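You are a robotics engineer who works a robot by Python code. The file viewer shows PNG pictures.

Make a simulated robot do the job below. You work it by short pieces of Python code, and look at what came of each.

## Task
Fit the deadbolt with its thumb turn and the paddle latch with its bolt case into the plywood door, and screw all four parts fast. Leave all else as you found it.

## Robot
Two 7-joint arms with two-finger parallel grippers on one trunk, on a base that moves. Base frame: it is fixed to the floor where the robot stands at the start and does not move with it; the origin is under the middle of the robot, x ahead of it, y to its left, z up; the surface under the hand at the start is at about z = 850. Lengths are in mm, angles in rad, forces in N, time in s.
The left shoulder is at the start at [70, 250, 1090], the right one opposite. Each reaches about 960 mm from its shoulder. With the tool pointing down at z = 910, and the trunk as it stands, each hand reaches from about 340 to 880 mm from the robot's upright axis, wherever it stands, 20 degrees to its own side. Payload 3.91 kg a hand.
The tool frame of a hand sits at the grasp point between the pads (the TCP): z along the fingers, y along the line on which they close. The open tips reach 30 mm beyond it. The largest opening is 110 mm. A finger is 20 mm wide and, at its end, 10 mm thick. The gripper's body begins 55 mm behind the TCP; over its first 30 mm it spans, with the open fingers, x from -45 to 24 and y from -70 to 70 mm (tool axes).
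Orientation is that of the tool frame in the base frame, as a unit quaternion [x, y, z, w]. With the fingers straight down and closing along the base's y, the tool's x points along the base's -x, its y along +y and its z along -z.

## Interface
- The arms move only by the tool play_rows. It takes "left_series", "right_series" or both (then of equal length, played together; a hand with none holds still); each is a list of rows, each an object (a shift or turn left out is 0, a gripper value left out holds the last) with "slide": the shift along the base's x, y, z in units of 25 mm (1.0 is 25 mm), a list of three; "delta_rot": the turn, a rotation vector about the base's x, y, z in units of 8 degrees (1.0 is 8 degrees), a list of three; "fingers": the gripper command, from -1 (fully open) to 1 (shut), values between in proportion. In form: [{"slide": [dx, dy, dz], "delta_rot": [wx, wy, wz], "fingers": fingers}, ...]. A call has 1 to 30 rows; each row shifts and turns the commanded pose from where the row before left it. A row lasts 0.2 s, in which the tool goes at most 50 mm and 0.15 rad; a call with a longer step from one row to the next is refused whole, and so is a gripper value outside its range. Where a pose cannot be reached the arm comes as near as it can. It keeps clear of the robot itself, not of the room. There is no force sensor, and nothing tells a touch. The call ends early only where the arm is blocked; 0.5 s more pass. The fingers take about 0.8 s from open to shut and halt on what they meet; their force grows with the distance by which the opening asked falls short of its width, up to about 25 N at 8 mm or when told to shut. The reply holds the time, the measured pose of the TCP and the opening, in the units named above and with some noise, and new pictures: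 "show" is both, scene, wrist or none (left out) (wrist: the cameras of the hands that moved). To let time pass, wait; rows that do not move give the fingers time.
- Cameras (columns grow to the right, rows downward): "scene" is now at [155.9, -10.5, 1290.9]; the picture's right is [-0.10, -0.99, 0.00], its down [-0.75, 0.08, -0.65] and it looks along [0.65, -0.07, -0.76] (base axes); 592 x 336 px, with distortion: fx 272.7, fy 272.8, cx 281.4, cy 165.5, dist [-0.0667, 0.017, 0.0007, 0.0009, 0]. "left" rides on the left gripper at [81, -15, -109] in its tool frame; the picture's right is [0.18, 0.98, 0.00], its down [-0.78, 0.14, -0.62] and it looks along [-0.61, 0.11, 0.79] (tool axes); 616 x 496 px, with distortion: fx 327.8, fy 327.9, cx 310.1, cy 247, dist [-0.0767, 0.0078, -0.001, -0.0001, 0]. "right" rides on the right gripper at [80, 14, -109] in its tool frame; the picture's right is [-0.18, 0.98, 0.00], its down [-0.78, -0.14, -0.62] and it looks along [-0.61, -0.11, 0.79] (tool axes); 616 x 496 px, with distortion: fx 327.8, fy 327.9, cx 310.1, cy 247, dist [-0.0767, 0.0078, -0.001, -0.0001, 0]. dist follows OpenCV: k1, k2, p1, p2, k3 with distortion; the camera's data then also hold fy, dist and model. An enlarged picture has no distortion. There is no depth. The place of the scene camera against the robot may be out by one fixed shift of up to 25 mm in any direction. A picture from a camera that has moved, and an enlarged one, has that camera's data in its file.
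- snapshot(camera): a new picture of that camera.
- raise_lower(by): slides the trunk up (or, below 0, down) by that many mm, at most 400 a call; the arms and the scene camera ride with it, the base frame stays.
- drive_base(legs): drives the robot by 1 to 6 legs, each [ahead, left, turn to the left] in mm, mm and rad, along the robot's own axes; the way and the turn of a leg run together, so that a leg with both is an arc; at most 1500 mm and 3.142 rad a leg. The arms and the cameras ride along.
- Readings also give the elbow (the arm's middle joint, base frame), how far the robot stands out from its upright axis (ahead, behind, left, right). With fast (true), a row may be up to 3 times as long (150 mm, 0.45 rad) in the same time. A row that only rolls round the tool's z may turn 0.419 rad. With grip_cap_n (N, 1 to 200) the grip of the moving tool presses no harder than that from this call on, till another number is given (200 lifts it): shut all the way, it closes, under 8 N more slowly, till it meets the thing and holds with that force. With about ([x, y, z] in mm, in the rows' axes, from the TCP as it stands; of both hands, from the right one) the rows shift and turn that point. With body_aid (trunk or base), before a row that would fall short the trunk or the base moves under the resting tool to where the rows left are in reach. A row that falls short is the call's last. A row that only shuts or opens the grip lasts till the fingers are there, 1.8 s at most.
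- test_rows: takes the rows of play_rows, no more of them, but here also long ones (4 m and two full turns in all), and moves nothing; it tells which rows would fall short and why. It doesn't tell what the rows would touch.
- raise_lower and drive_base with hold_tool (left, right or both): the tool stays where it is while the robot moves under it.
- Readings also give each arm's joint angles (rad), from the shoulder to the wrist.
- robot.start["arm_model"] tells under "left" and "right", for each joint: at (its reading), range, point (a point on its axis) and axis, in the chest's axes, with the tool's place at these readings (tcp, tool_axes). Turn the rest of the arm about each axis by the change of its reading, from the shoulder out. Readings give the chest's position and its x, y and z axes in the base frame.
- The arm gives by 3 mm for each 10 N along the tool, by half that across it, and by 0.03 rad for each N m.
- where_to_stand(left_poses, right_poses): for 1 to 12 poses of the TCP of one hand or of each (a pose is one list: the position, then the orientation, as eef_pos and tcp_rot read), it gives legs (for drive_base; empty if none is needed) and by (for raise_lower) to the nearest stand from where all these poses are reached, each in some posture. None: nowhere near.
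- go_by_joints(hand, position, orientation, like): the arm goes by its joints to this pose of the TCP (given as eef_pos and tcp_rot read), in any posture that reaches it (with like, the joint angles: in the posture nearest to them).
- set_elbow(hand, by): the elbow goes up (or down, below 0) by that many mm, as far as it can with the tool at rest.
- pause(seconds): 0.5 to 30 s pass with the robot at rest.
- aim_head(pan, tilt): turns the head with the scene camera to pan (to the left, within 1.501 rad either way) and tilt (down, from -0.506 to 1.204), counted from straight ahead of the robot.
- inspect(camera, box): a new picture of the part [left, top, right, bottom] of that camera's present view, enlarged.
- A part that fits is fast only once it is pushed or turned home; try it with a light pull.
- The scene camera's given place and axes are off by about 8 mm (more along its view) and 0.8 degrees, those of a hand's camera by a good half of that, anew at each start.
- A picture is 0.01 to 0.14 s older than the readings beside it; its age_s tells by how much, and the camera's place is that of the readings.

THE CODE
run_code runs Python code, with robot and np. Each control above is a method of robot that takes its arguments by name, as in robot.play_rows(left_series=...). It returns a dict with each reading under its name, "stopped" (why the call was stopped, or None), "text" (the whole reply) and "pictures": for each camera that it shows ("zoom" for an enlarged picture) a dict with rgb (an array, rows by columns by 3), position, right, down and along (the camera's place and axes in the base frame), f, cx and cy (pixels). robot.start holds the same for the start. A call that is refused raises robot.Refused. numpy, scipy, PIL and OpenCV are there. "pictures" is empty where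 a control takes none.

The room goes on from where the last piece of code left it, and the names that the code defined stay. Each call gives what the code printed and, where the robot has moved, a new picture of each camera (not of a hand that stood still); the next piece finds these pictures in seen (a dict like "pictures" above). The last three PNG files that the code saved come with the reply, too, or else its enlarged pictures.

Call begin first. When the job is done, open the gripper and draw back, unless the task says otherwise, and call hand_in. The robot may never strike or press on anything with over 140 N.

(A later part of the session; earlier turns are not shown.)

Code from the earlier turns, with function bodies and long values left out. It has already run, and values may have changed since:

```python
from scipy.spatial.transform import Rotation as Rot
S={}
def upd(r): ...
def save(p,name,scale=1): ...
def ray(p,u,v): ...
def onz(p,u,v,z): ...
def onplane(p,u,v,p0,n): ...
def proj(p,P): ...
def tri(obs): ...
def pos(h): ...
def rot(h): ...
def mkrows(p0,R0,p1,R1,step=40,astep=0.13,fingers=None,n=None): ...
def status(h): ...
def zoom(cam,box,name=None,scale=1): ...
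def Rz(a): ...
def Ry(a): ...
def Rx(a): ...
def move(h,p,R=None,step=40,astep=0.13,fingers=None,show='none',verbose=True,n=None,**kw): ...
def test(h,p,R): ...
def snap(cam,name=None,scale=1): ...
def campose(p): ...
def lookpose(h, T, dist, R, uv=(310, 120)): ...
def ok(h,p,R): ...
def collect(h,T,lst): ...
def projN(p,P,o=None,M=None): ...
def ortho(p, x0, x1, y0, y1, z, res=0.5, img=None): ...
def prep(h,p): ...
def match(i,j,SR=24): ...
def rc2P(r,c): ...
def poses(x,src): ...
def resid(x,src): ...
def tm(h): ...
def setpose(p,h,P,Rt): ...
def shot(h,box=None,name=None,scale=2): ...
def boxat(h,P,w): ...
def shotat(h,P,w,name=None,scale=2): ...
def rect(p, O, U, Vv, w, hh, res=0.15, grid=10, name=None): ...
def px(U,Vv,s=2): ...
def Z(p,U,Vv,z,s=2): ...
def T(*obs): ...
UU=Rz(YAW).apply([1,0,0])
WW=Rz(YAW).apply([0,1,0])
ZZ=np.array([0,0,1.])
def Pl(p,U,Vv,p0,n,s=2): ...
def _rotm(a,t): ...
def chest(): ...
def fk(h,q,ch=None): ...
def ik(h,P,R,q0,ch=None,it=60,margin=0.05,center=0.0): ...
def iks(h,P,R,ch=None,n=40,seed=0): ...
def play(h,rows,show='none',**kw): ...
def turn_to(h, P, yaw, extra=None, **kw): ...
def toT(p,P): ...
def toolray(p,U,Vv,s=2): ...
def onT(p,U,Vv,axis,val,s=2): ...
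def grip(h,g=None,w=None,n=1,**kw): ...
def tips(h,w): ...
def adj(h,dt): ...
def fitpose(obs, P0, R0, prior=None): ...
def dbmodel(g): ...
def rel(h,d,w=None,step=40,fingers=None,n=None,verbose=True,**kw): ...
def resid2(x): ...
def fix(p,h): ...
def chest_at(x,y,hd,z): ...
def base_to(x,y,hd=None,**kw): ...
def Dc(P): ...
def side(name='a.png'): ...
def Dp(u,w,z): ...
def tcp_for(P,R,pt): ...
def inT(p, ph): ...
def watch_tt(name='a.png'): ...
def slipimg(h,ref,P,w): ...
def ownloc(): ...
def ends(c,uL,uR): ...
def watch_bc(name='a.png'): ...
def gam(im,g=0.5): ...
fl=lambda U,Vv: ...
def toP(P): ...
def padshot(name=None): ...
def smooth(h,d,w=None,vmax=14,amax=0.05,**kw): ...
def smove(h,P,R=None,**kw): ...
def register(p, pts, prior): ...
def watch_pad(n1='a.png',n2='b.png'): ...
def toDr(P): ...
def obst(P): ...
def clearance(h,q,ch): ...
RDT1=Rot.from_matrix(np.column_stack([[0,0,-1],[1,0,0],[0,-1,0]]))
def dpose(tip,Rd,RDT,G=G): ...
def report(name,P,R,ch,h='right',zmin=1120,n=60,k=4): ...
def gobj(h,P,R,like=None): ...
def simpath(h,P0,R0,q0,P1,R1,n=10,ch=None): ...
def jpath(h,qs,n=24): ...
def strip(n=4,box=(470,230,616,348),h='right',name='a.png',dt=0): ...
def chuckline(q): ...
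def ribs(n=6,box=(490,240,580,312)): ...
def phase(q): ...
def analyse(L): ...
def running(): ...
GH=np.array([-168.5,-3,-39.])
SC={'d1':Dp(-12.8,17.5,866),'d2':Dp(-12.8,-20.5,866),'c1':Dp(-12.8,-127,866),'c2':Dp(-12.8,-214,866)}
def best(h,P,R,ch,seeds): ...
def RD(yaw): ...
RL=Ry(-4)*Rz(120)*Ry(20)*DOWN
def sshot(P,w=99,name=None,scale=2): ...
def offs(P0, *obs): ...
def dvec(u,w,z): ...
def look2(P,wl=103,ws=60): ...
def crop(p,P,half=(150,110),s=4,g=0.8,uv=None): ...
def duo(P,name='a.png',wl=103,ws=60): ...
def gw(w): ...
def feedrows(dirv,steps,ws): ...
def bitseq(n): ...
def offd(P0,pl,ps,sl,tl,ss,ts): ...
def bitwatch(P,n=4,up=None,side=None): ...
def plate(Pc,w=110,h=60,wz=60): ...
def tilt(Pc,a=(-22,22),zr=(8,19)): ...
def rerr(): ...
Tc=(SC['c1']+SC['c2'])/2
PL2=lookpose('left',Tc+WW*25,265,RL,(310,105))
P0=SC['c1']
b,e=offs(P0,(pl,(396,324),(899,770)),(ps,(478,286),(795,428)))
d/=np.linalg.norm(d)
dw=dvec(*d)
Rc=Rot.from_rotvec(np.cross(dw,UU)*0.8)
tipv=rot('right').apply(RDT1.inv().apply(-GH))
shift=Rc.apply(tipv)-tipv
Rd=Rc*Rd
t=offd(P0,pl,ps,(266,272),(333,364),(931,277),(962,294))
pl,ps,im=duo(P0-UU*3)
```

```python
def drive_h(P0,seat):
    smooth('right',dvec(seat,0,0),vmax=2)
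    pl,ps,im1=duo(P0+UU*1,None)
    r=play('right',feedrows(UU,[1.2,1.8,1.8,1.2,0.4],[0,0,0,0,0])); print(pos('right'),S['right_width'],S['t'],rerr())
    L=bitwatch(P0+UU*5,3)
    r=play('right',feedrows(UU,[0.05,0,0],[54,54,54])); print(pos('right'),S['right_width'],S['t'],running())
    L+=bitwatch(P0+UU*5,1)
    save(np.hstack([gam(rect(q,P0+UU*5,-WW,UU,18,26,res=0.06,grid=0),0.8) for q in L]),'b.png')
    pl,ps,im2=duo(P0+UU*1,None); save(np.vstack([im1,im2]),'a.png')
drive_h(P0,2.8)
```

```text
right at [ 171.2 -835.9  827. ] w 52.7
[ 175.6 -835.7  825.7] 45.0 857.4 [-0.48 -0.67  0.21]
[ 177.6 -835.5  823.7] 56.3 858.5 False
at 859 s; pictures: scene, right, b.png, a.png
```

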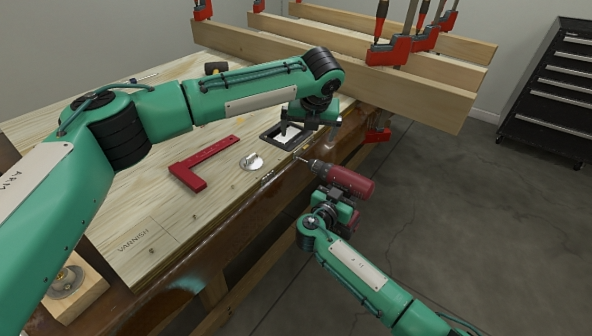

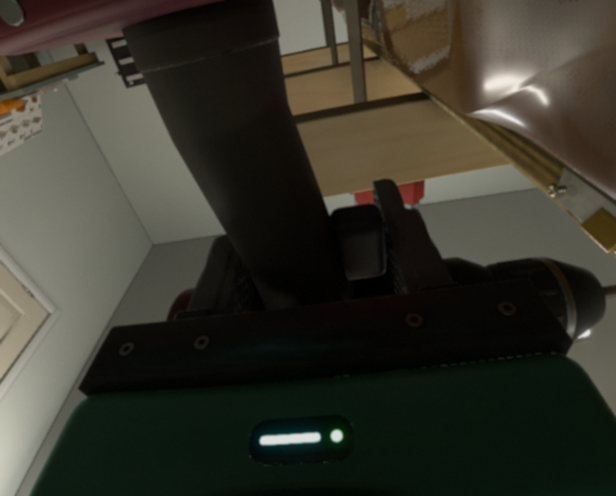

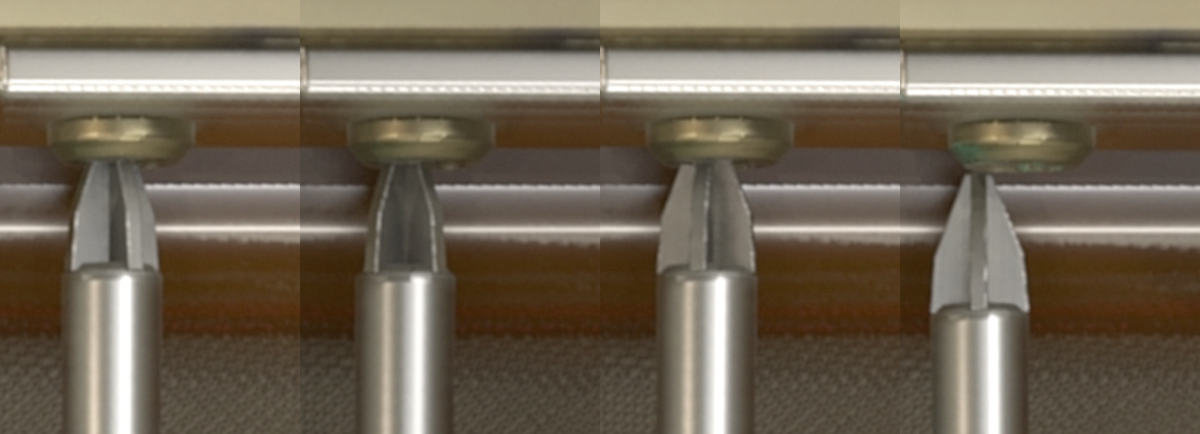

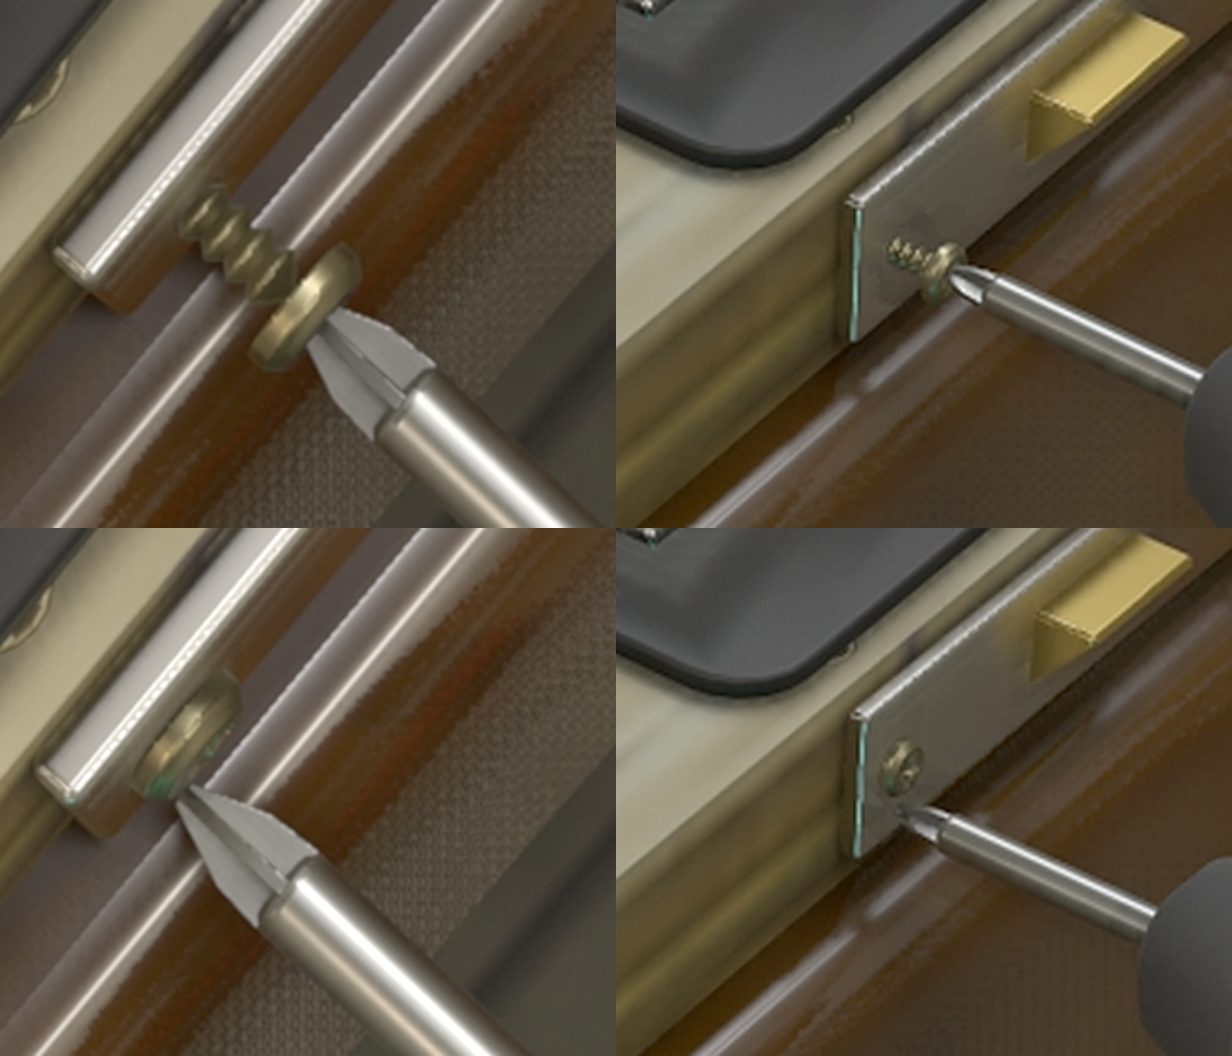

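```python
smooth('right',dvec(-6,-1,1),vmax=2)
grip('right',w=50.5,n=3); print(running())
P0=SC['c1']+UU*7+ZZ*1.5
pl,ps,im=duo(P0)
```

```text
right at [ 170.3 -836.5  824.4] w 56.3
right width 52.9
False
at 861 s; pictures: scene, right, a.png
```

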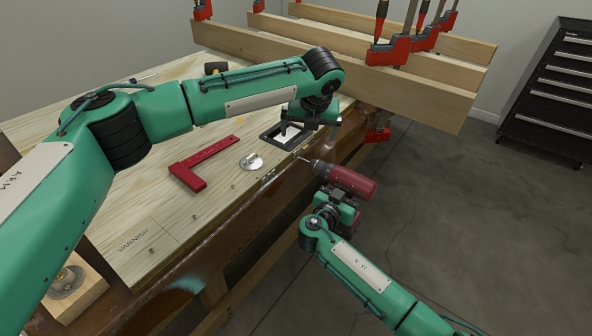

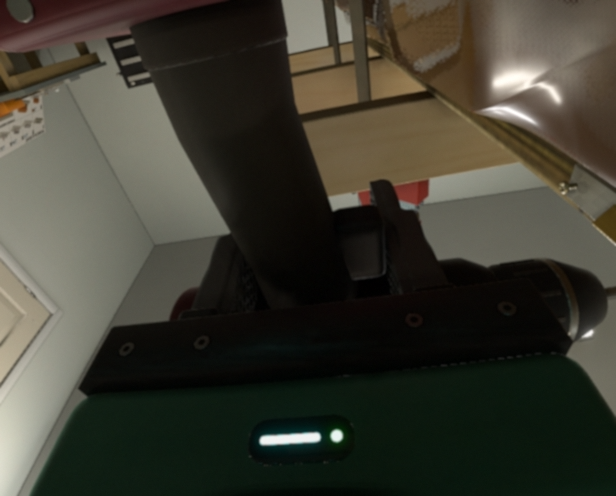

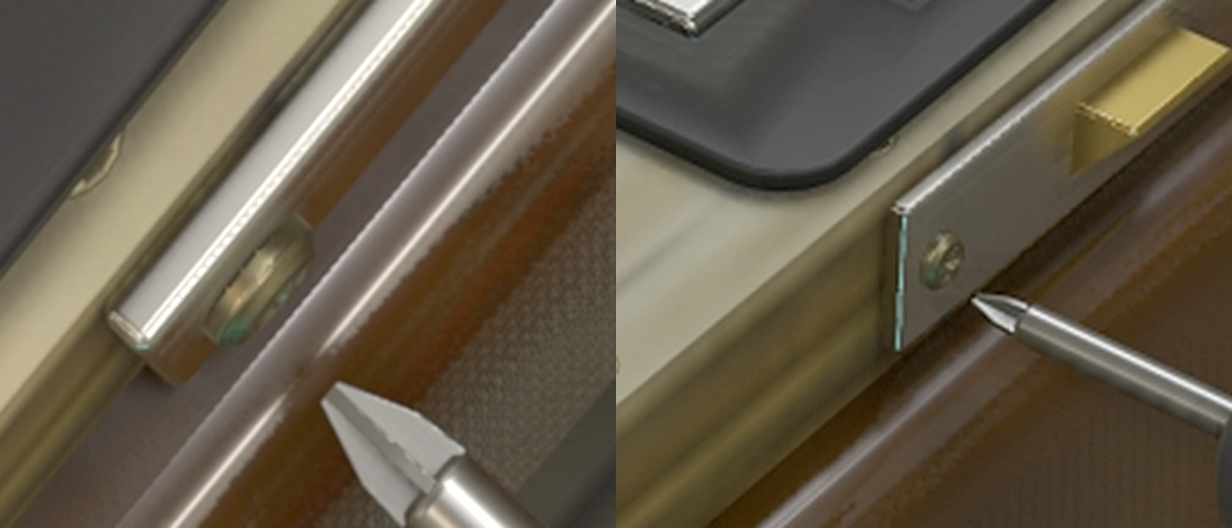

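```python
t=offd(P0,pl,ps,(277,292),(330,392),(949,264),(973,299))
smooth('right',dvec(-t[0]-1.5,-t[1],-t[2]),vmax=2)
pl,ps,im=duo(P0)
```

```text
offset [-5.84  2.07 -2.17] res 0.47
right at [ 175.4 -839.5  828.7] w 52.8
at 863 s; pictures: scene, right, a.png
```

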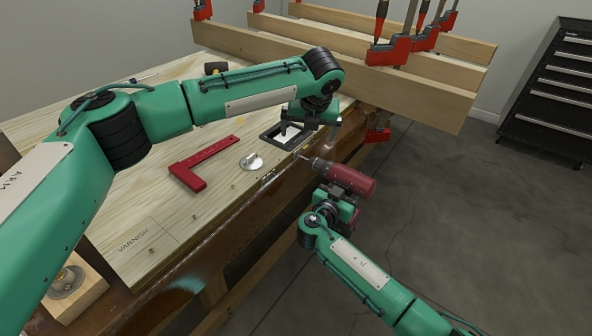

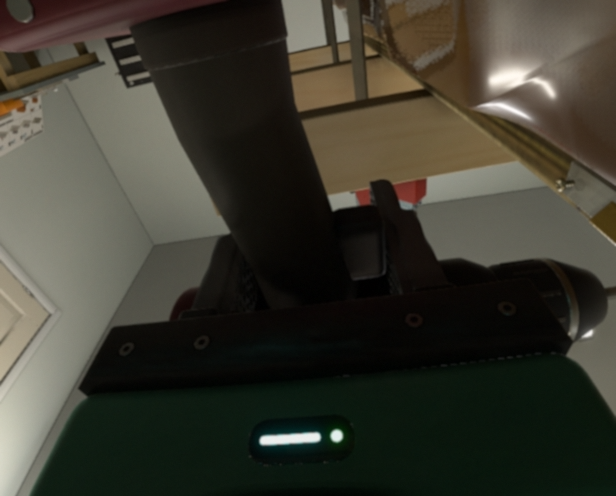

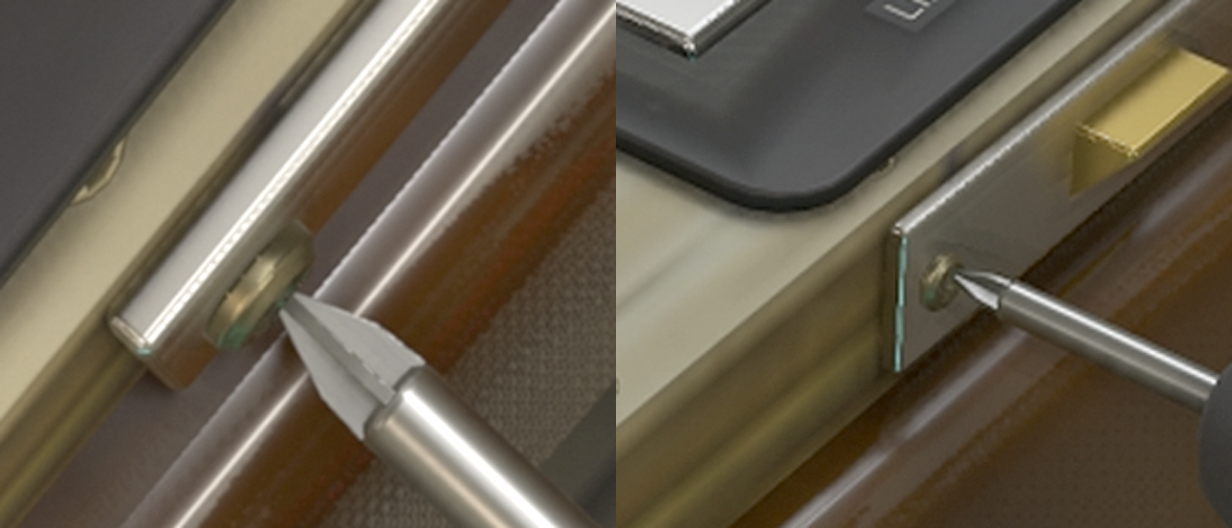

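```python
t=offd(P0,pl,ps,(277,297),(287,303),(948,285),(954,274))
smooth('right',dvec(0,-t[1],-t[2]*0.9),vmax=2)
def tighten_h(P0,seat,n=3):
    smooth('right',dvec(seat,0,0),vmax=2)
    pl,ps,im1=duo(P0,None)
    r=play('right',feedrows(UU,[0.05,0.05],[0,0])); print(pos('right'),S['right_width'],S['t'],rerr())
    L=bitwatch(P0,n)
    r=play('right',feedrows(UU,[0.05,0,0],[54,54,54])); print(pos('right'),S['right_width'],S['t'],running())
    L+=bitwatch(P0,1)
    save(np.hstack([gam(rect(q,P0-UU*2,-WW,UU,18,26,res=0.06,grid=0),0.8) for q in L]),'b.png')
    pl,ps,im2=duo(P0,None); save(np.vstack([im1,im2]),'a.png')
tighten_h(P0,3.0)
```

```text
offset [-0.91 -0.09  2.33] res 0.11
right at [ 174.4 -839.3  826.2] w 52.8
right at [ 177.4 -837.7  826.3] w 52.8
[ 175.5 -839.7  826.1] 44.9 866.3 [-0.59 -0.33 -0.25]
[ 177.7 -838.7  825.7] 55.9 867.6 False
at 868 s; pictures: scene, right, b.png, a.png
```

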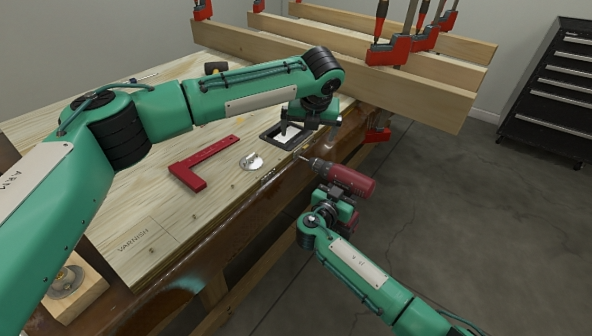

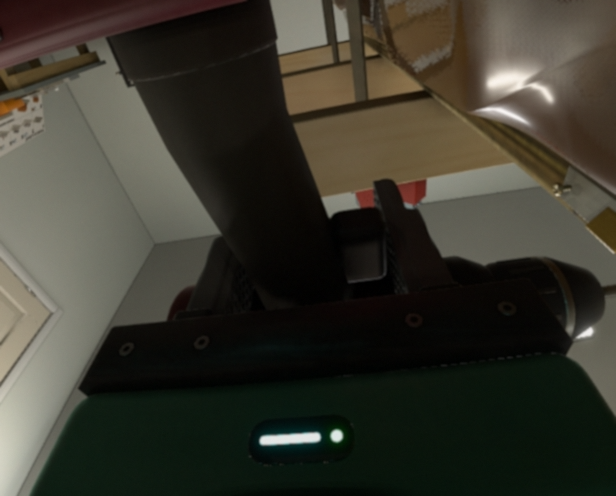

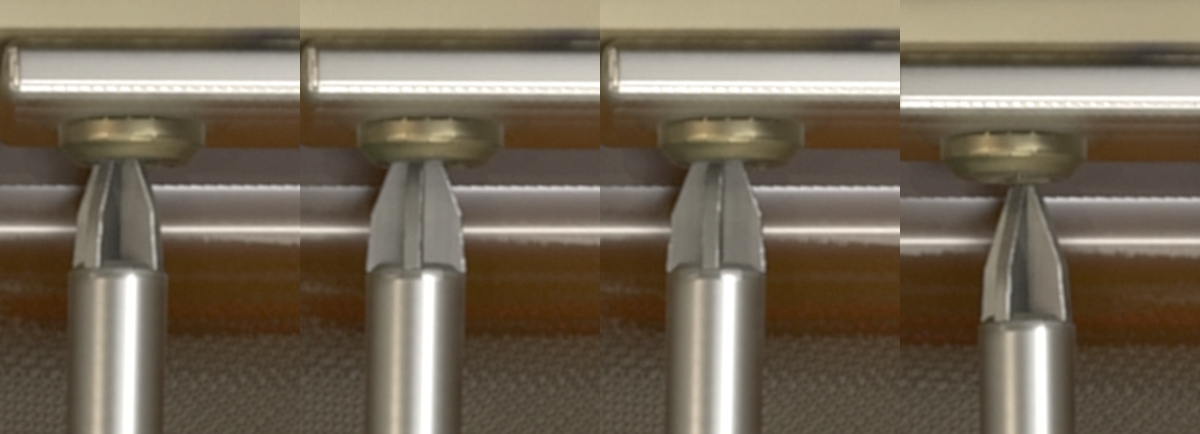

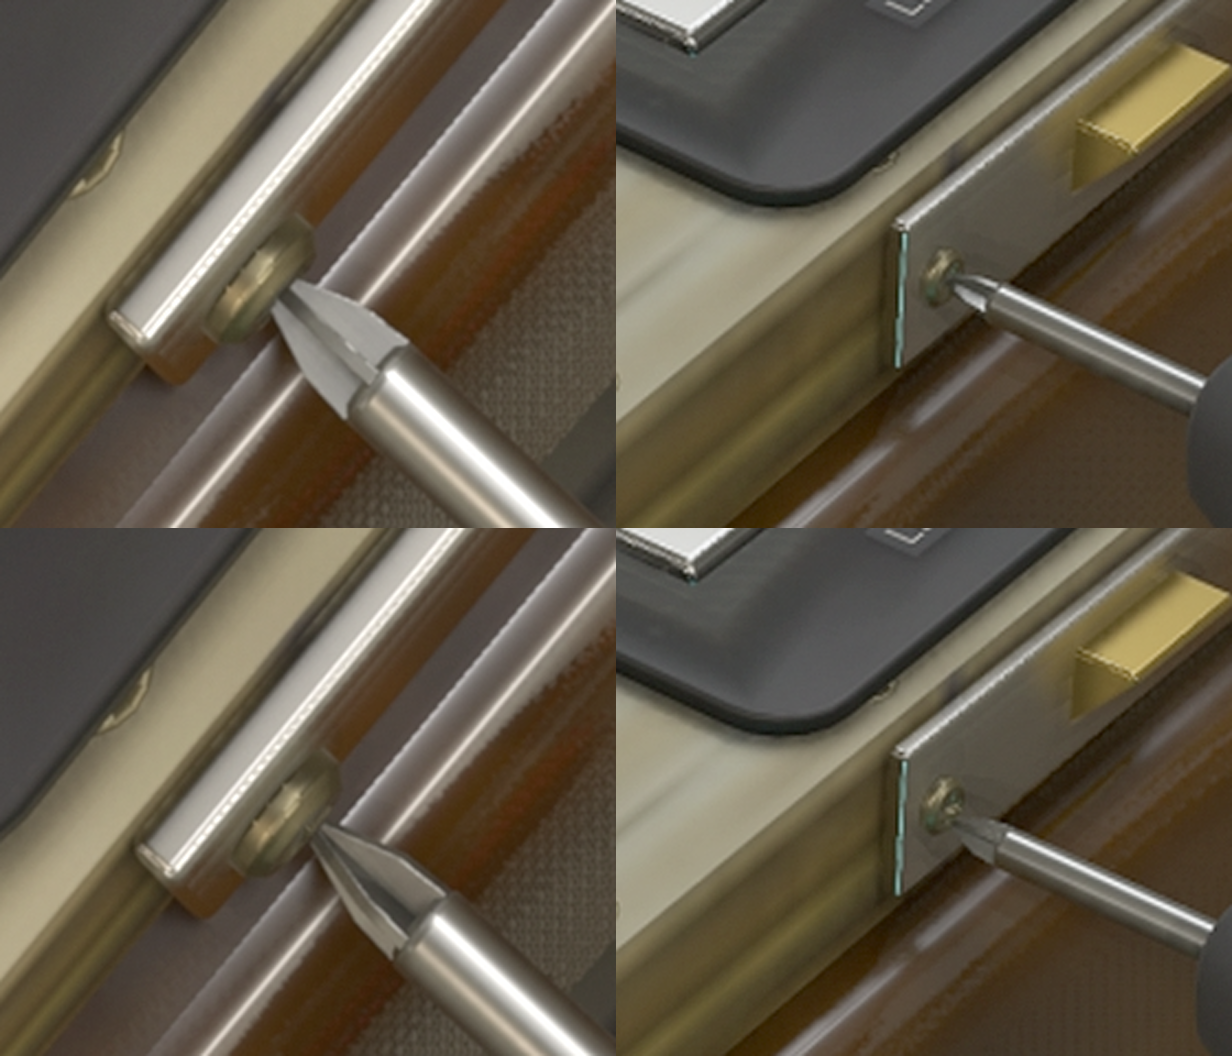

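```python
smooth('right',dvec(-24,0,0),vmax=5)
grip('right',w=60,n=2); grip('right',w=50.5,n=3); print(running())
PL3=lookpose('left',SC['c2']+WW*15,265,RL,(310,105)); print(PL3)
q=simpath('left',pos('left'),rot('left'),S['left_joint angles'],PL3,RL,n=10,ch=chest())
smove('left',PL3,RL,vmax=20)
smooth('right',dvec(0,-87,-1),vmax=12)
pl=shotat('left',SC['c2']-UU*28,150,'l.png'); ps=sshot(SC['c2']-UU*28,70,'s.png')
```

```text
right at [ 153.1 -838.5  824.7] w 55.9
right width 60.1
right width 51.2
False
[ 289.86 -848.    996.59]
end q [ 1.56  0.07 -1.5   0.9   1.18 -1.42 -2.25] elbow [ 357. -439. 1157.] min clear 116 margin 0.47
left at [ 290.3 -847.2  998.4] w 110.0
right at [ 150.3 -925.3  822.6] w 51.2
at 876 s; pictures: scene, right, left, l.png, s.png
```

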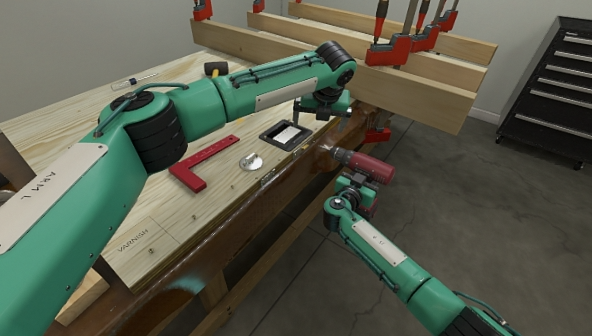

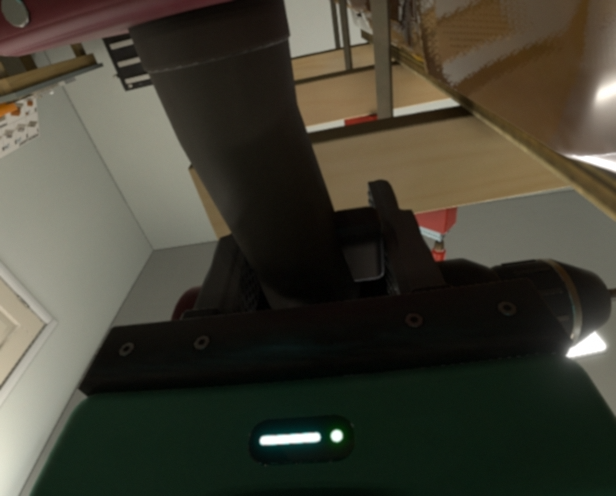

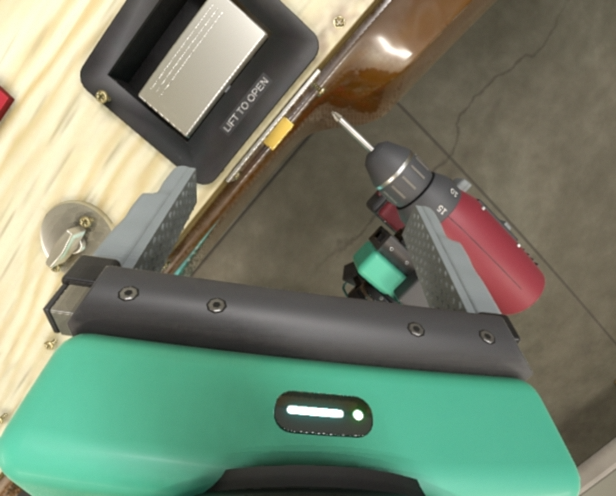

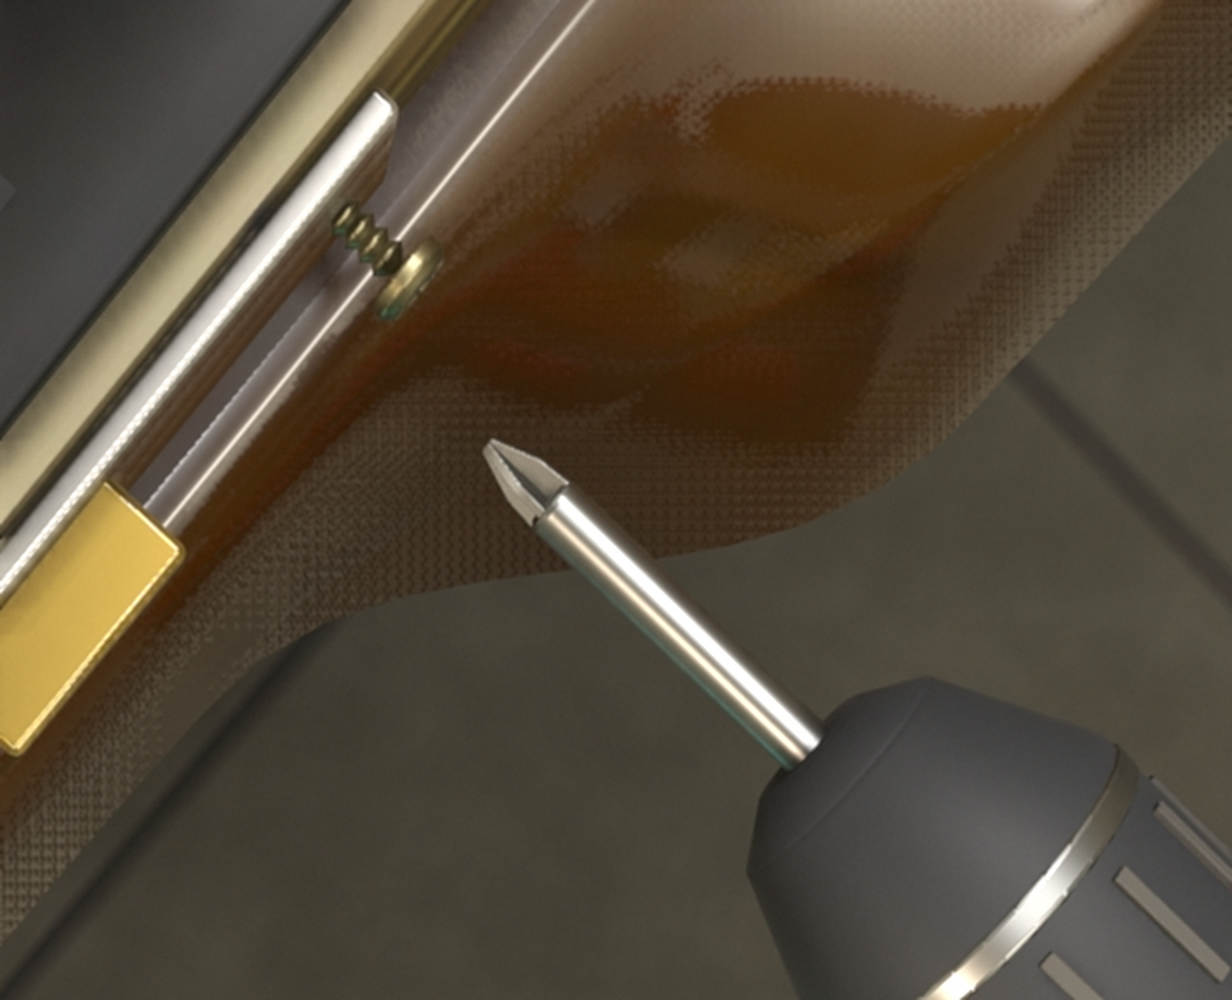

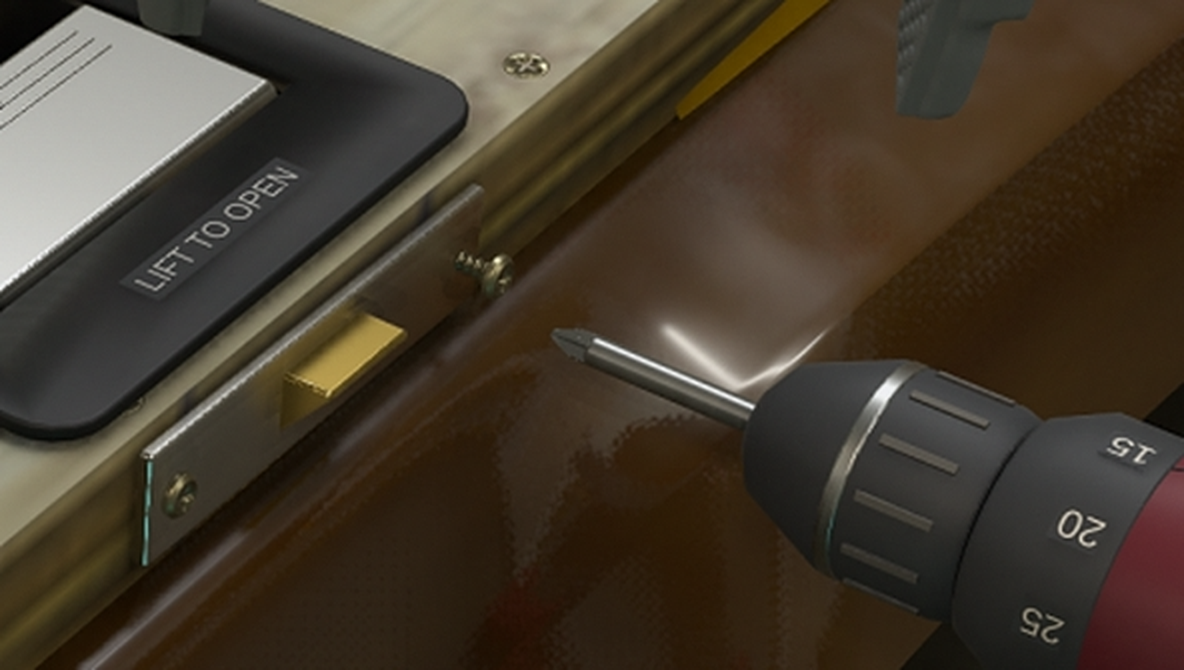

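```python
P0=SC['c2']
t,e=offs(P0,(pl,(419,286),(488,445)),(ps,(503,277),(553,336))); print(t,e)
b,e=offs(P0,(pl,(419,286),(807,753)),(ps,(503,277),(750,412))); print(b,e)
d=(t-b); d/=np.linalg.norm(d); print(np.degrees(d))
dw=dvec(*d); Rc=Rot.from_rotvec(np.cross(dw,UU)*0.8); print(np.degrees(Rc.as_rotvec()))
tipv=rot('right').apply(RDT1.inv().apply(-GH)); shift=Rc.apply(tipv)-tipv
smooth('right',dvec(-t[0]-6,-t[1],-t[2])-shift,Rc,vmax=4,amax=0.02); Rd=Rc*Rd
pl,ps,im=duo(P0-UU*3)
```

```text
[-14.58   5.44  -4.21] 0.915057290625441
[-58.26   5.71  -1.8 ] 1.6195606351704441
[57.21 -0.36 -3.16]
[-0.1  -2.53  0.29]
right at [ 160.5 -931.4  818.2] w 51.2
at 878 s; pictures: scene, right, a.png
```

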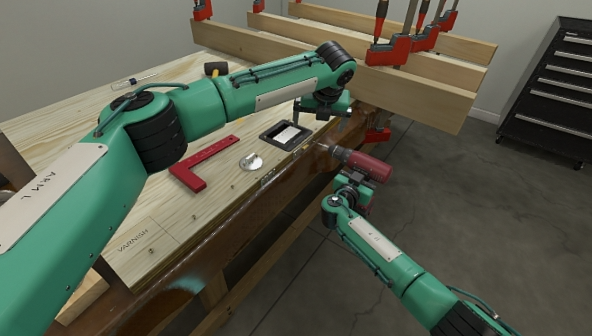

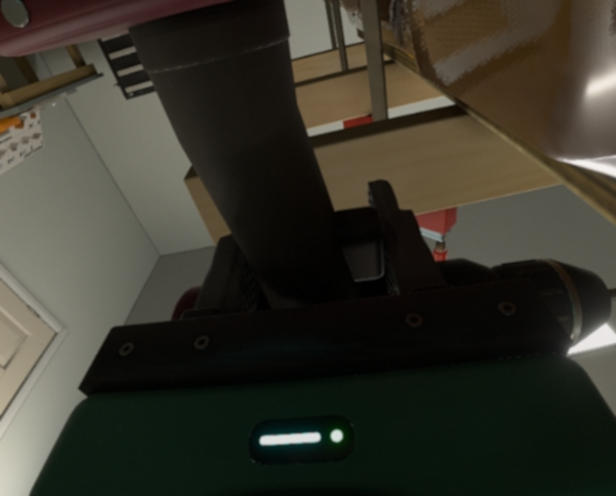

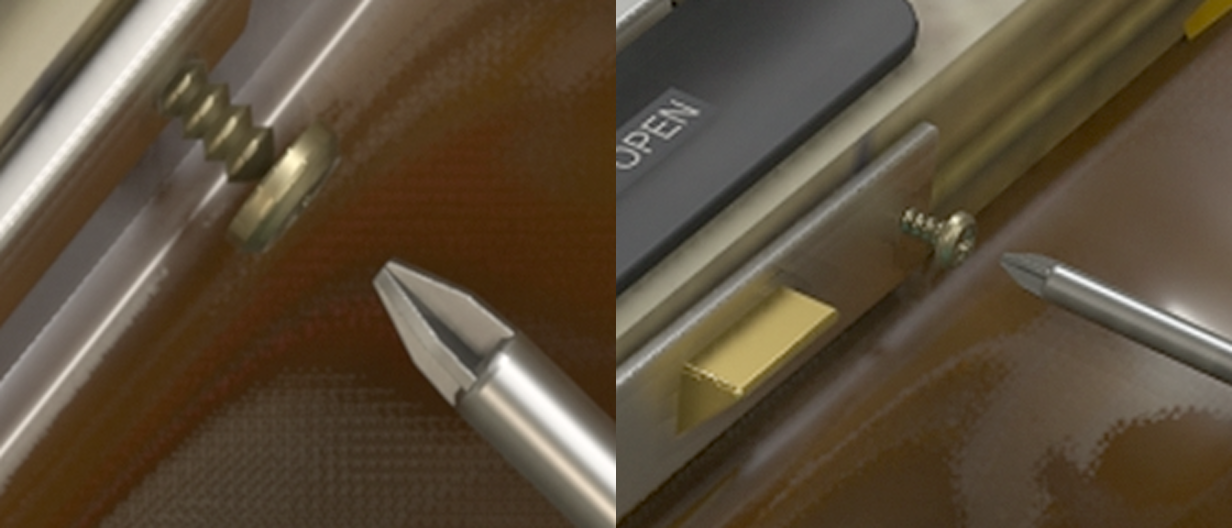

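```python
t=offd(P0,pl,ps,(300,198),(382,270),(963,240),(1003,260))
smooth('right',dvec(-t[0]-1.8,-t[1],-t[2]),vmax=2)
pl,ps,im=duo(P0-UU*3)
```

```text
offset [-6.36 -0.56 -1.17] res 1.02
right at [ 164.  -931.6  821.5] w 51.2
at 879 s; pictures: scene, right, a.png
```

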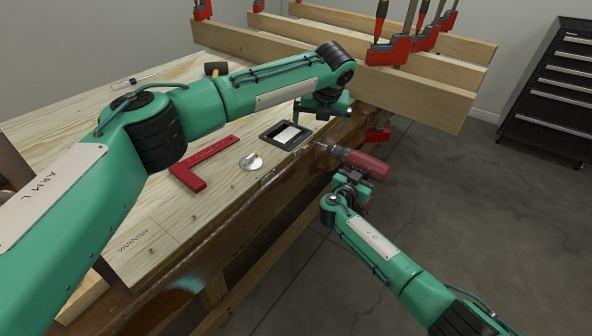

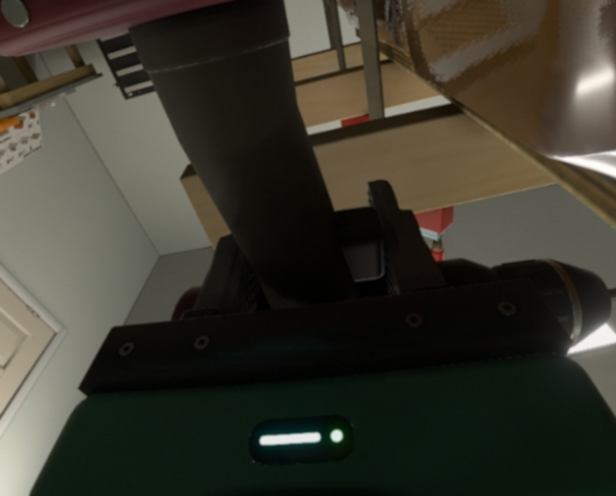

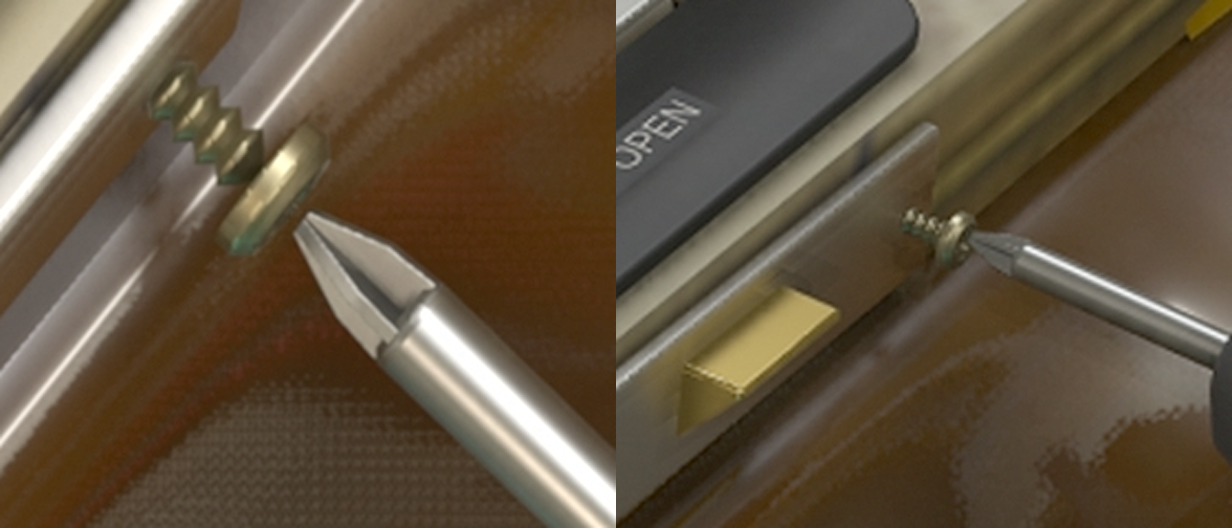

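```python
smooth('right',dvec(0,-0.4,-0.3),vmax=2)
drive_h(P0,3.5)
```

```text
right at [ 163.8 -931.6  821.2] w 51.2
right at [ 165.6 -932.3  819.5] w 51.2
[ 175.6 -932.3  821.4] 44.5 882.7 [ 0.17 -0.1  -0.3 ]
[ 175.9 -931.6  820.7] 53.3 884.0 True
at 885 s; pictures: scene, right, b.png, a.png
```

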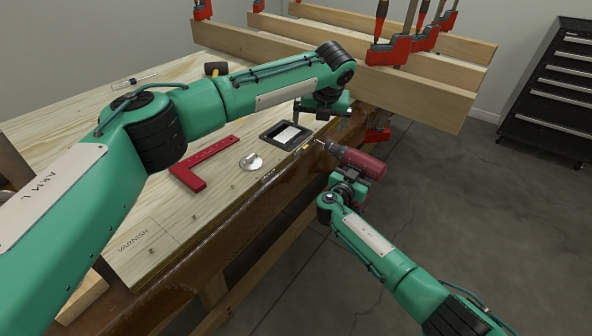

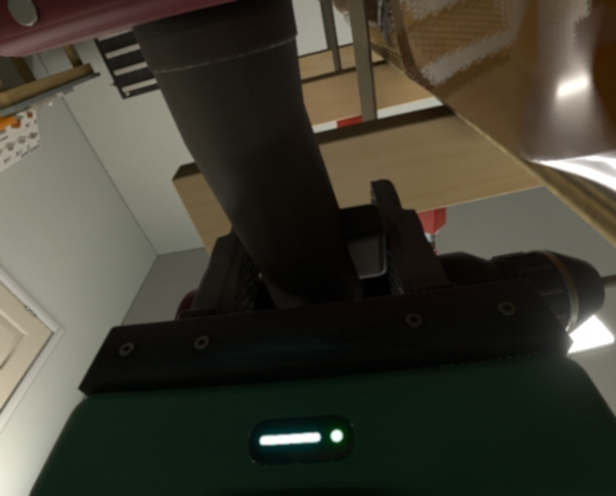

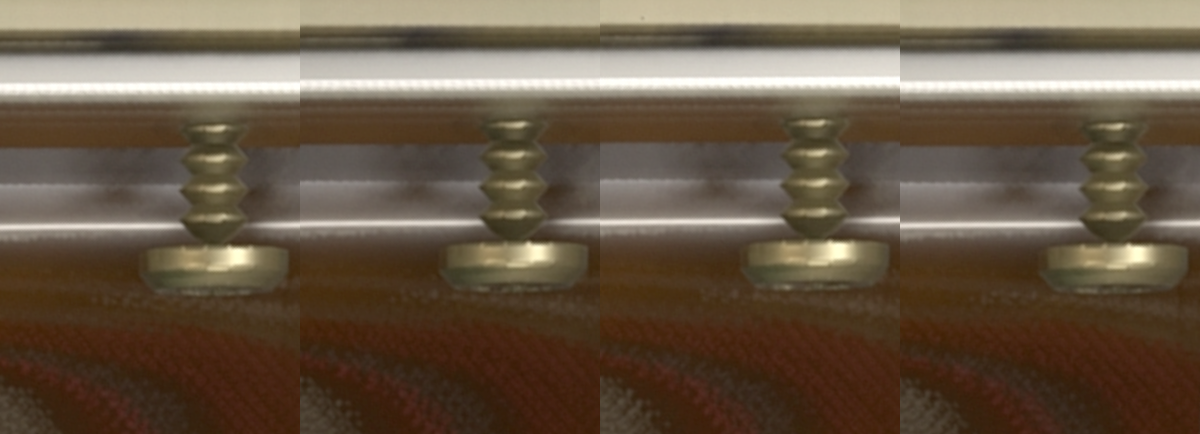

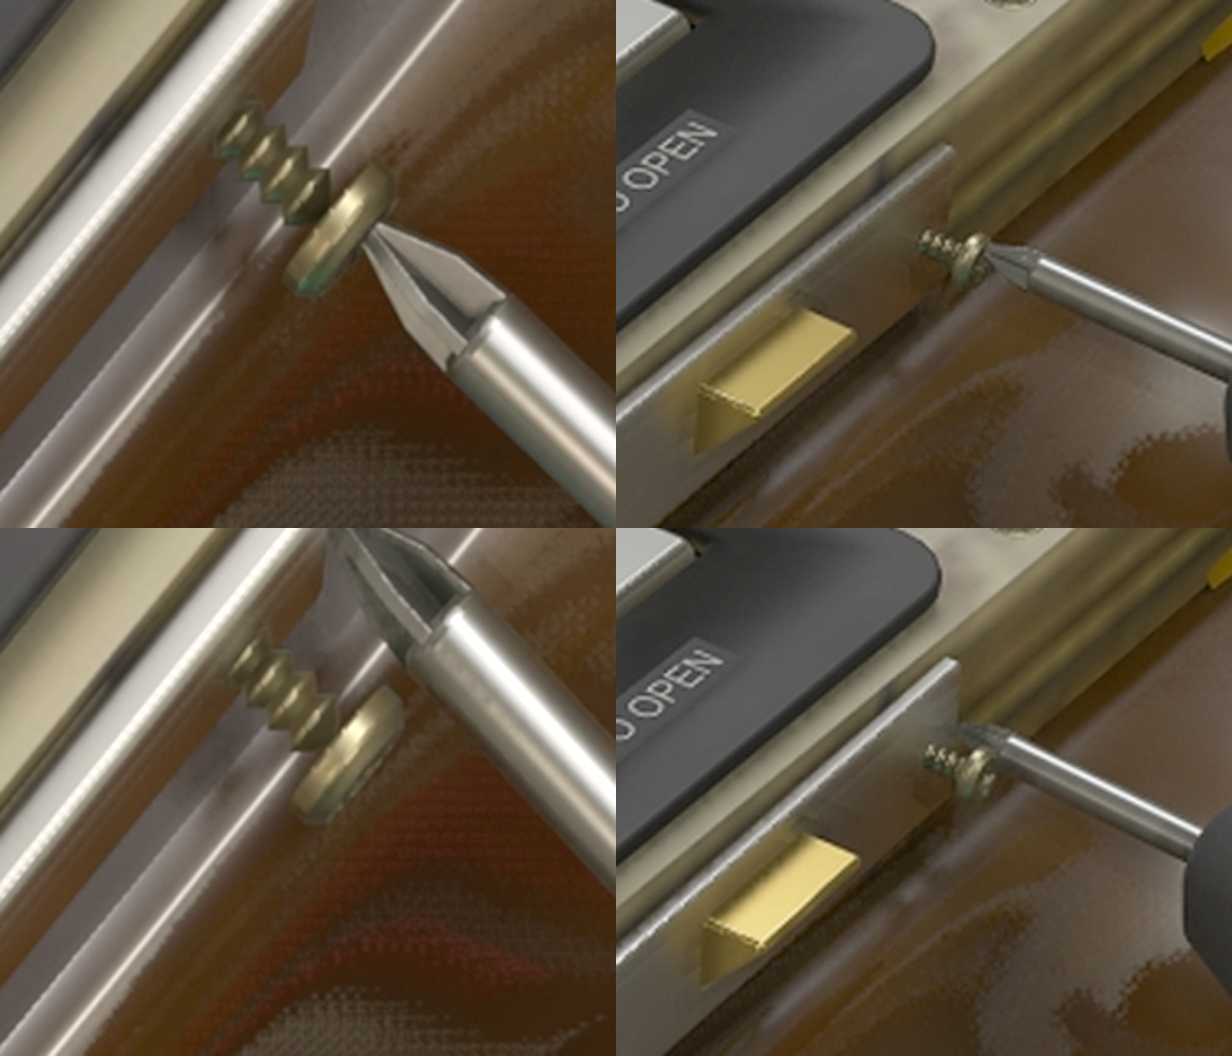

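```python
smooth('right',dvec(-22,0,0),vmax=8)
grip('right',g=1,n=2); grip('right',w=55,n=3); print(running()); grip('right',w=50.5,n=3); print(running())
pl=shotat('left',SC['c2']-UU*22,150,'l.png'); ps=sshot(SC['c2']-UU*22,70); save(gam(ps['rgb'],0.7),'s.png',2)
Pc2=Dp(-3,-171,866); ps2=sshot(Pc2,60); save(gam(rect(ps2,Pc2,-WW,ZZ,150,60,res=0.125,grid=5),0.7),'b.png')
```

```text
right at [ 154.3 -930.7  821.5] w 53.6
right width 44.9
right width 54.9
True
right width 50.1
True
at 894 s; pictures: scene, right, l.png, s.png, b.png
```

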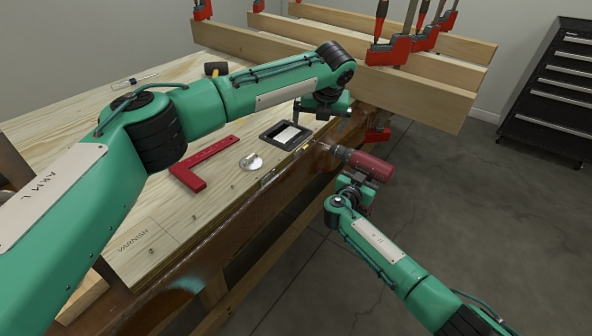

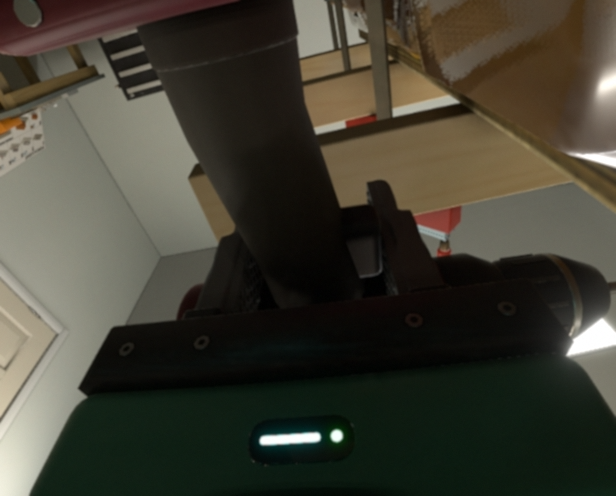

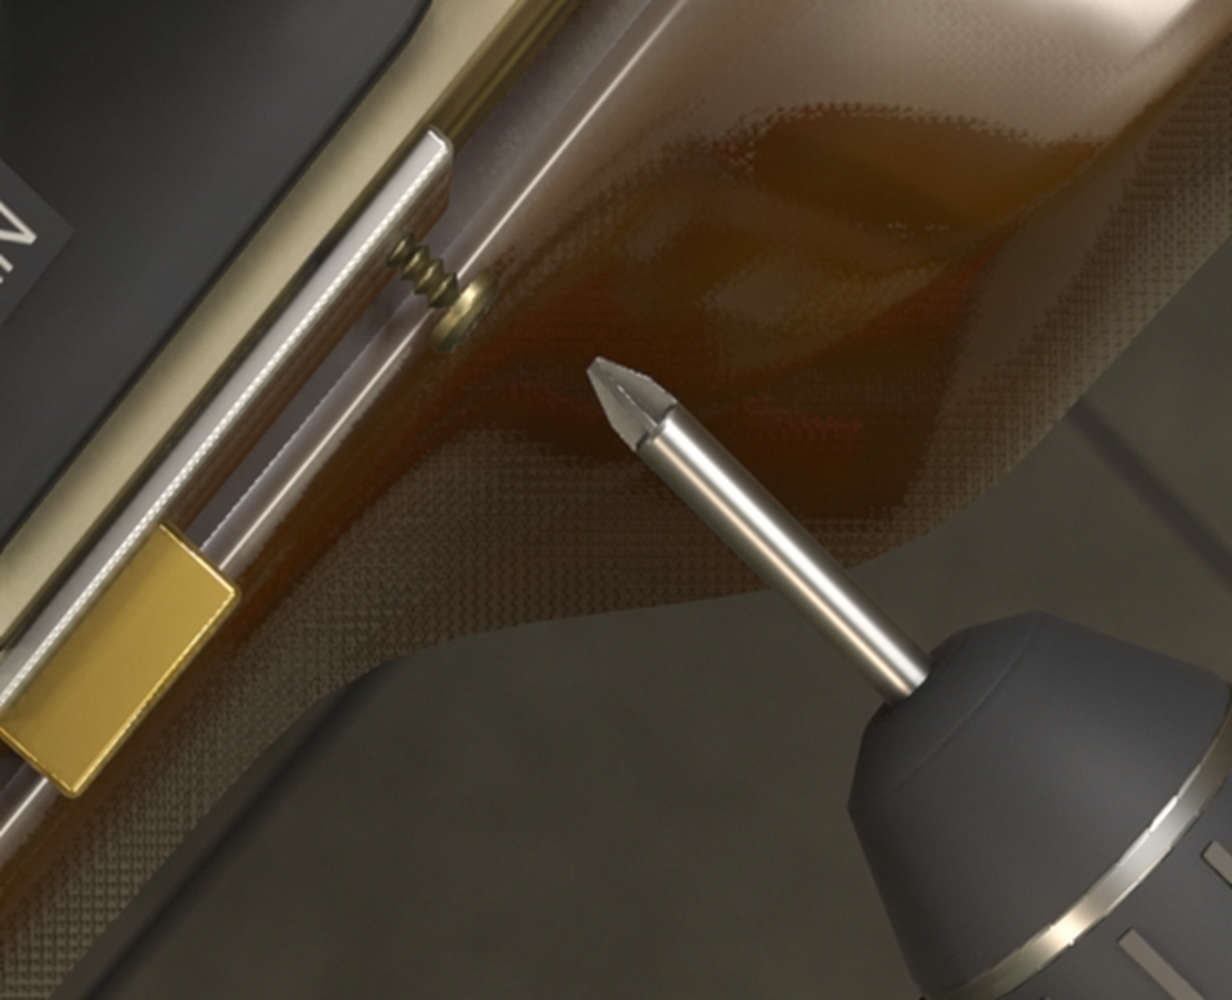

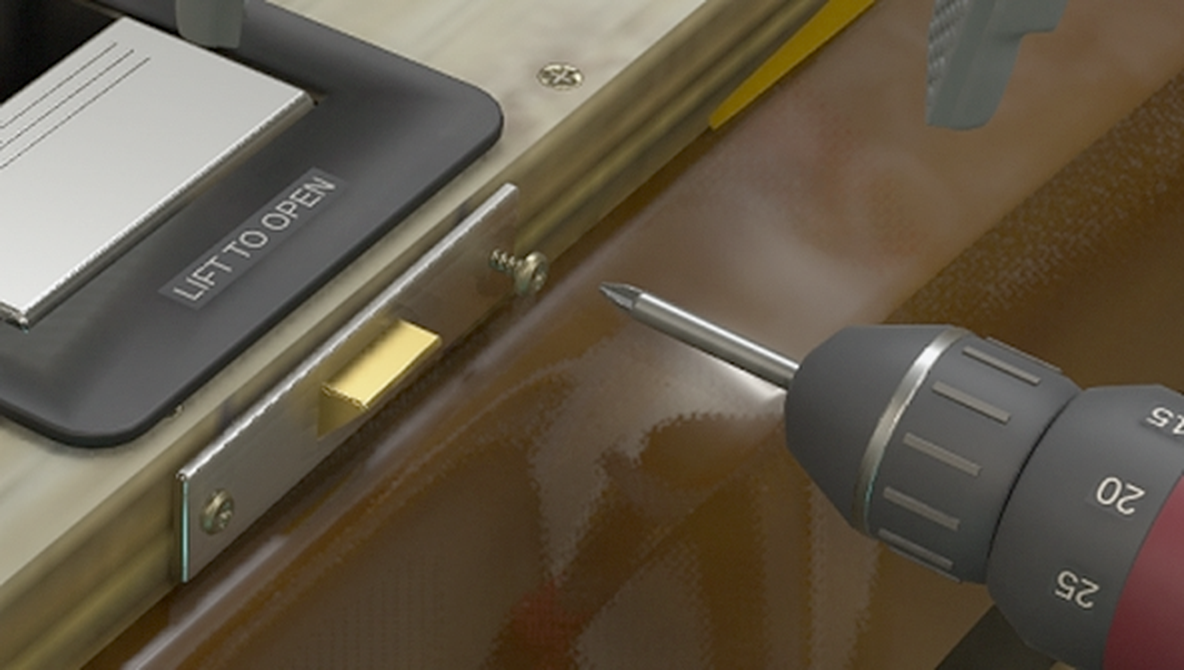

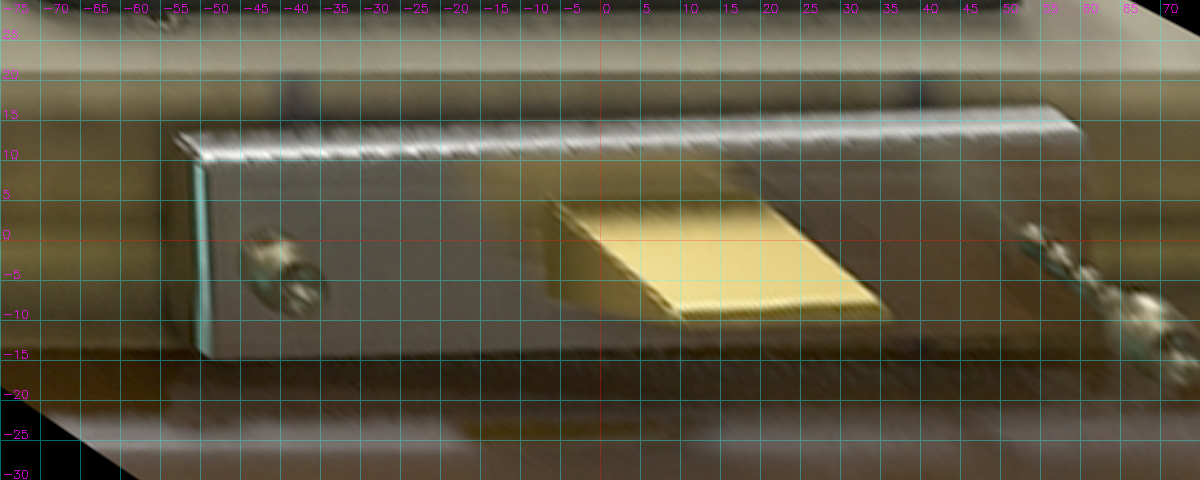

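```python
grip('right',g=1,n=2)
P0=SC['c2']+dvec(0,-3.5,1.5)
pl,ps,im=duo(P0-UU*5)
```

```text
right width 44.5
at 898 s; pictures: scene, right, a.png
```

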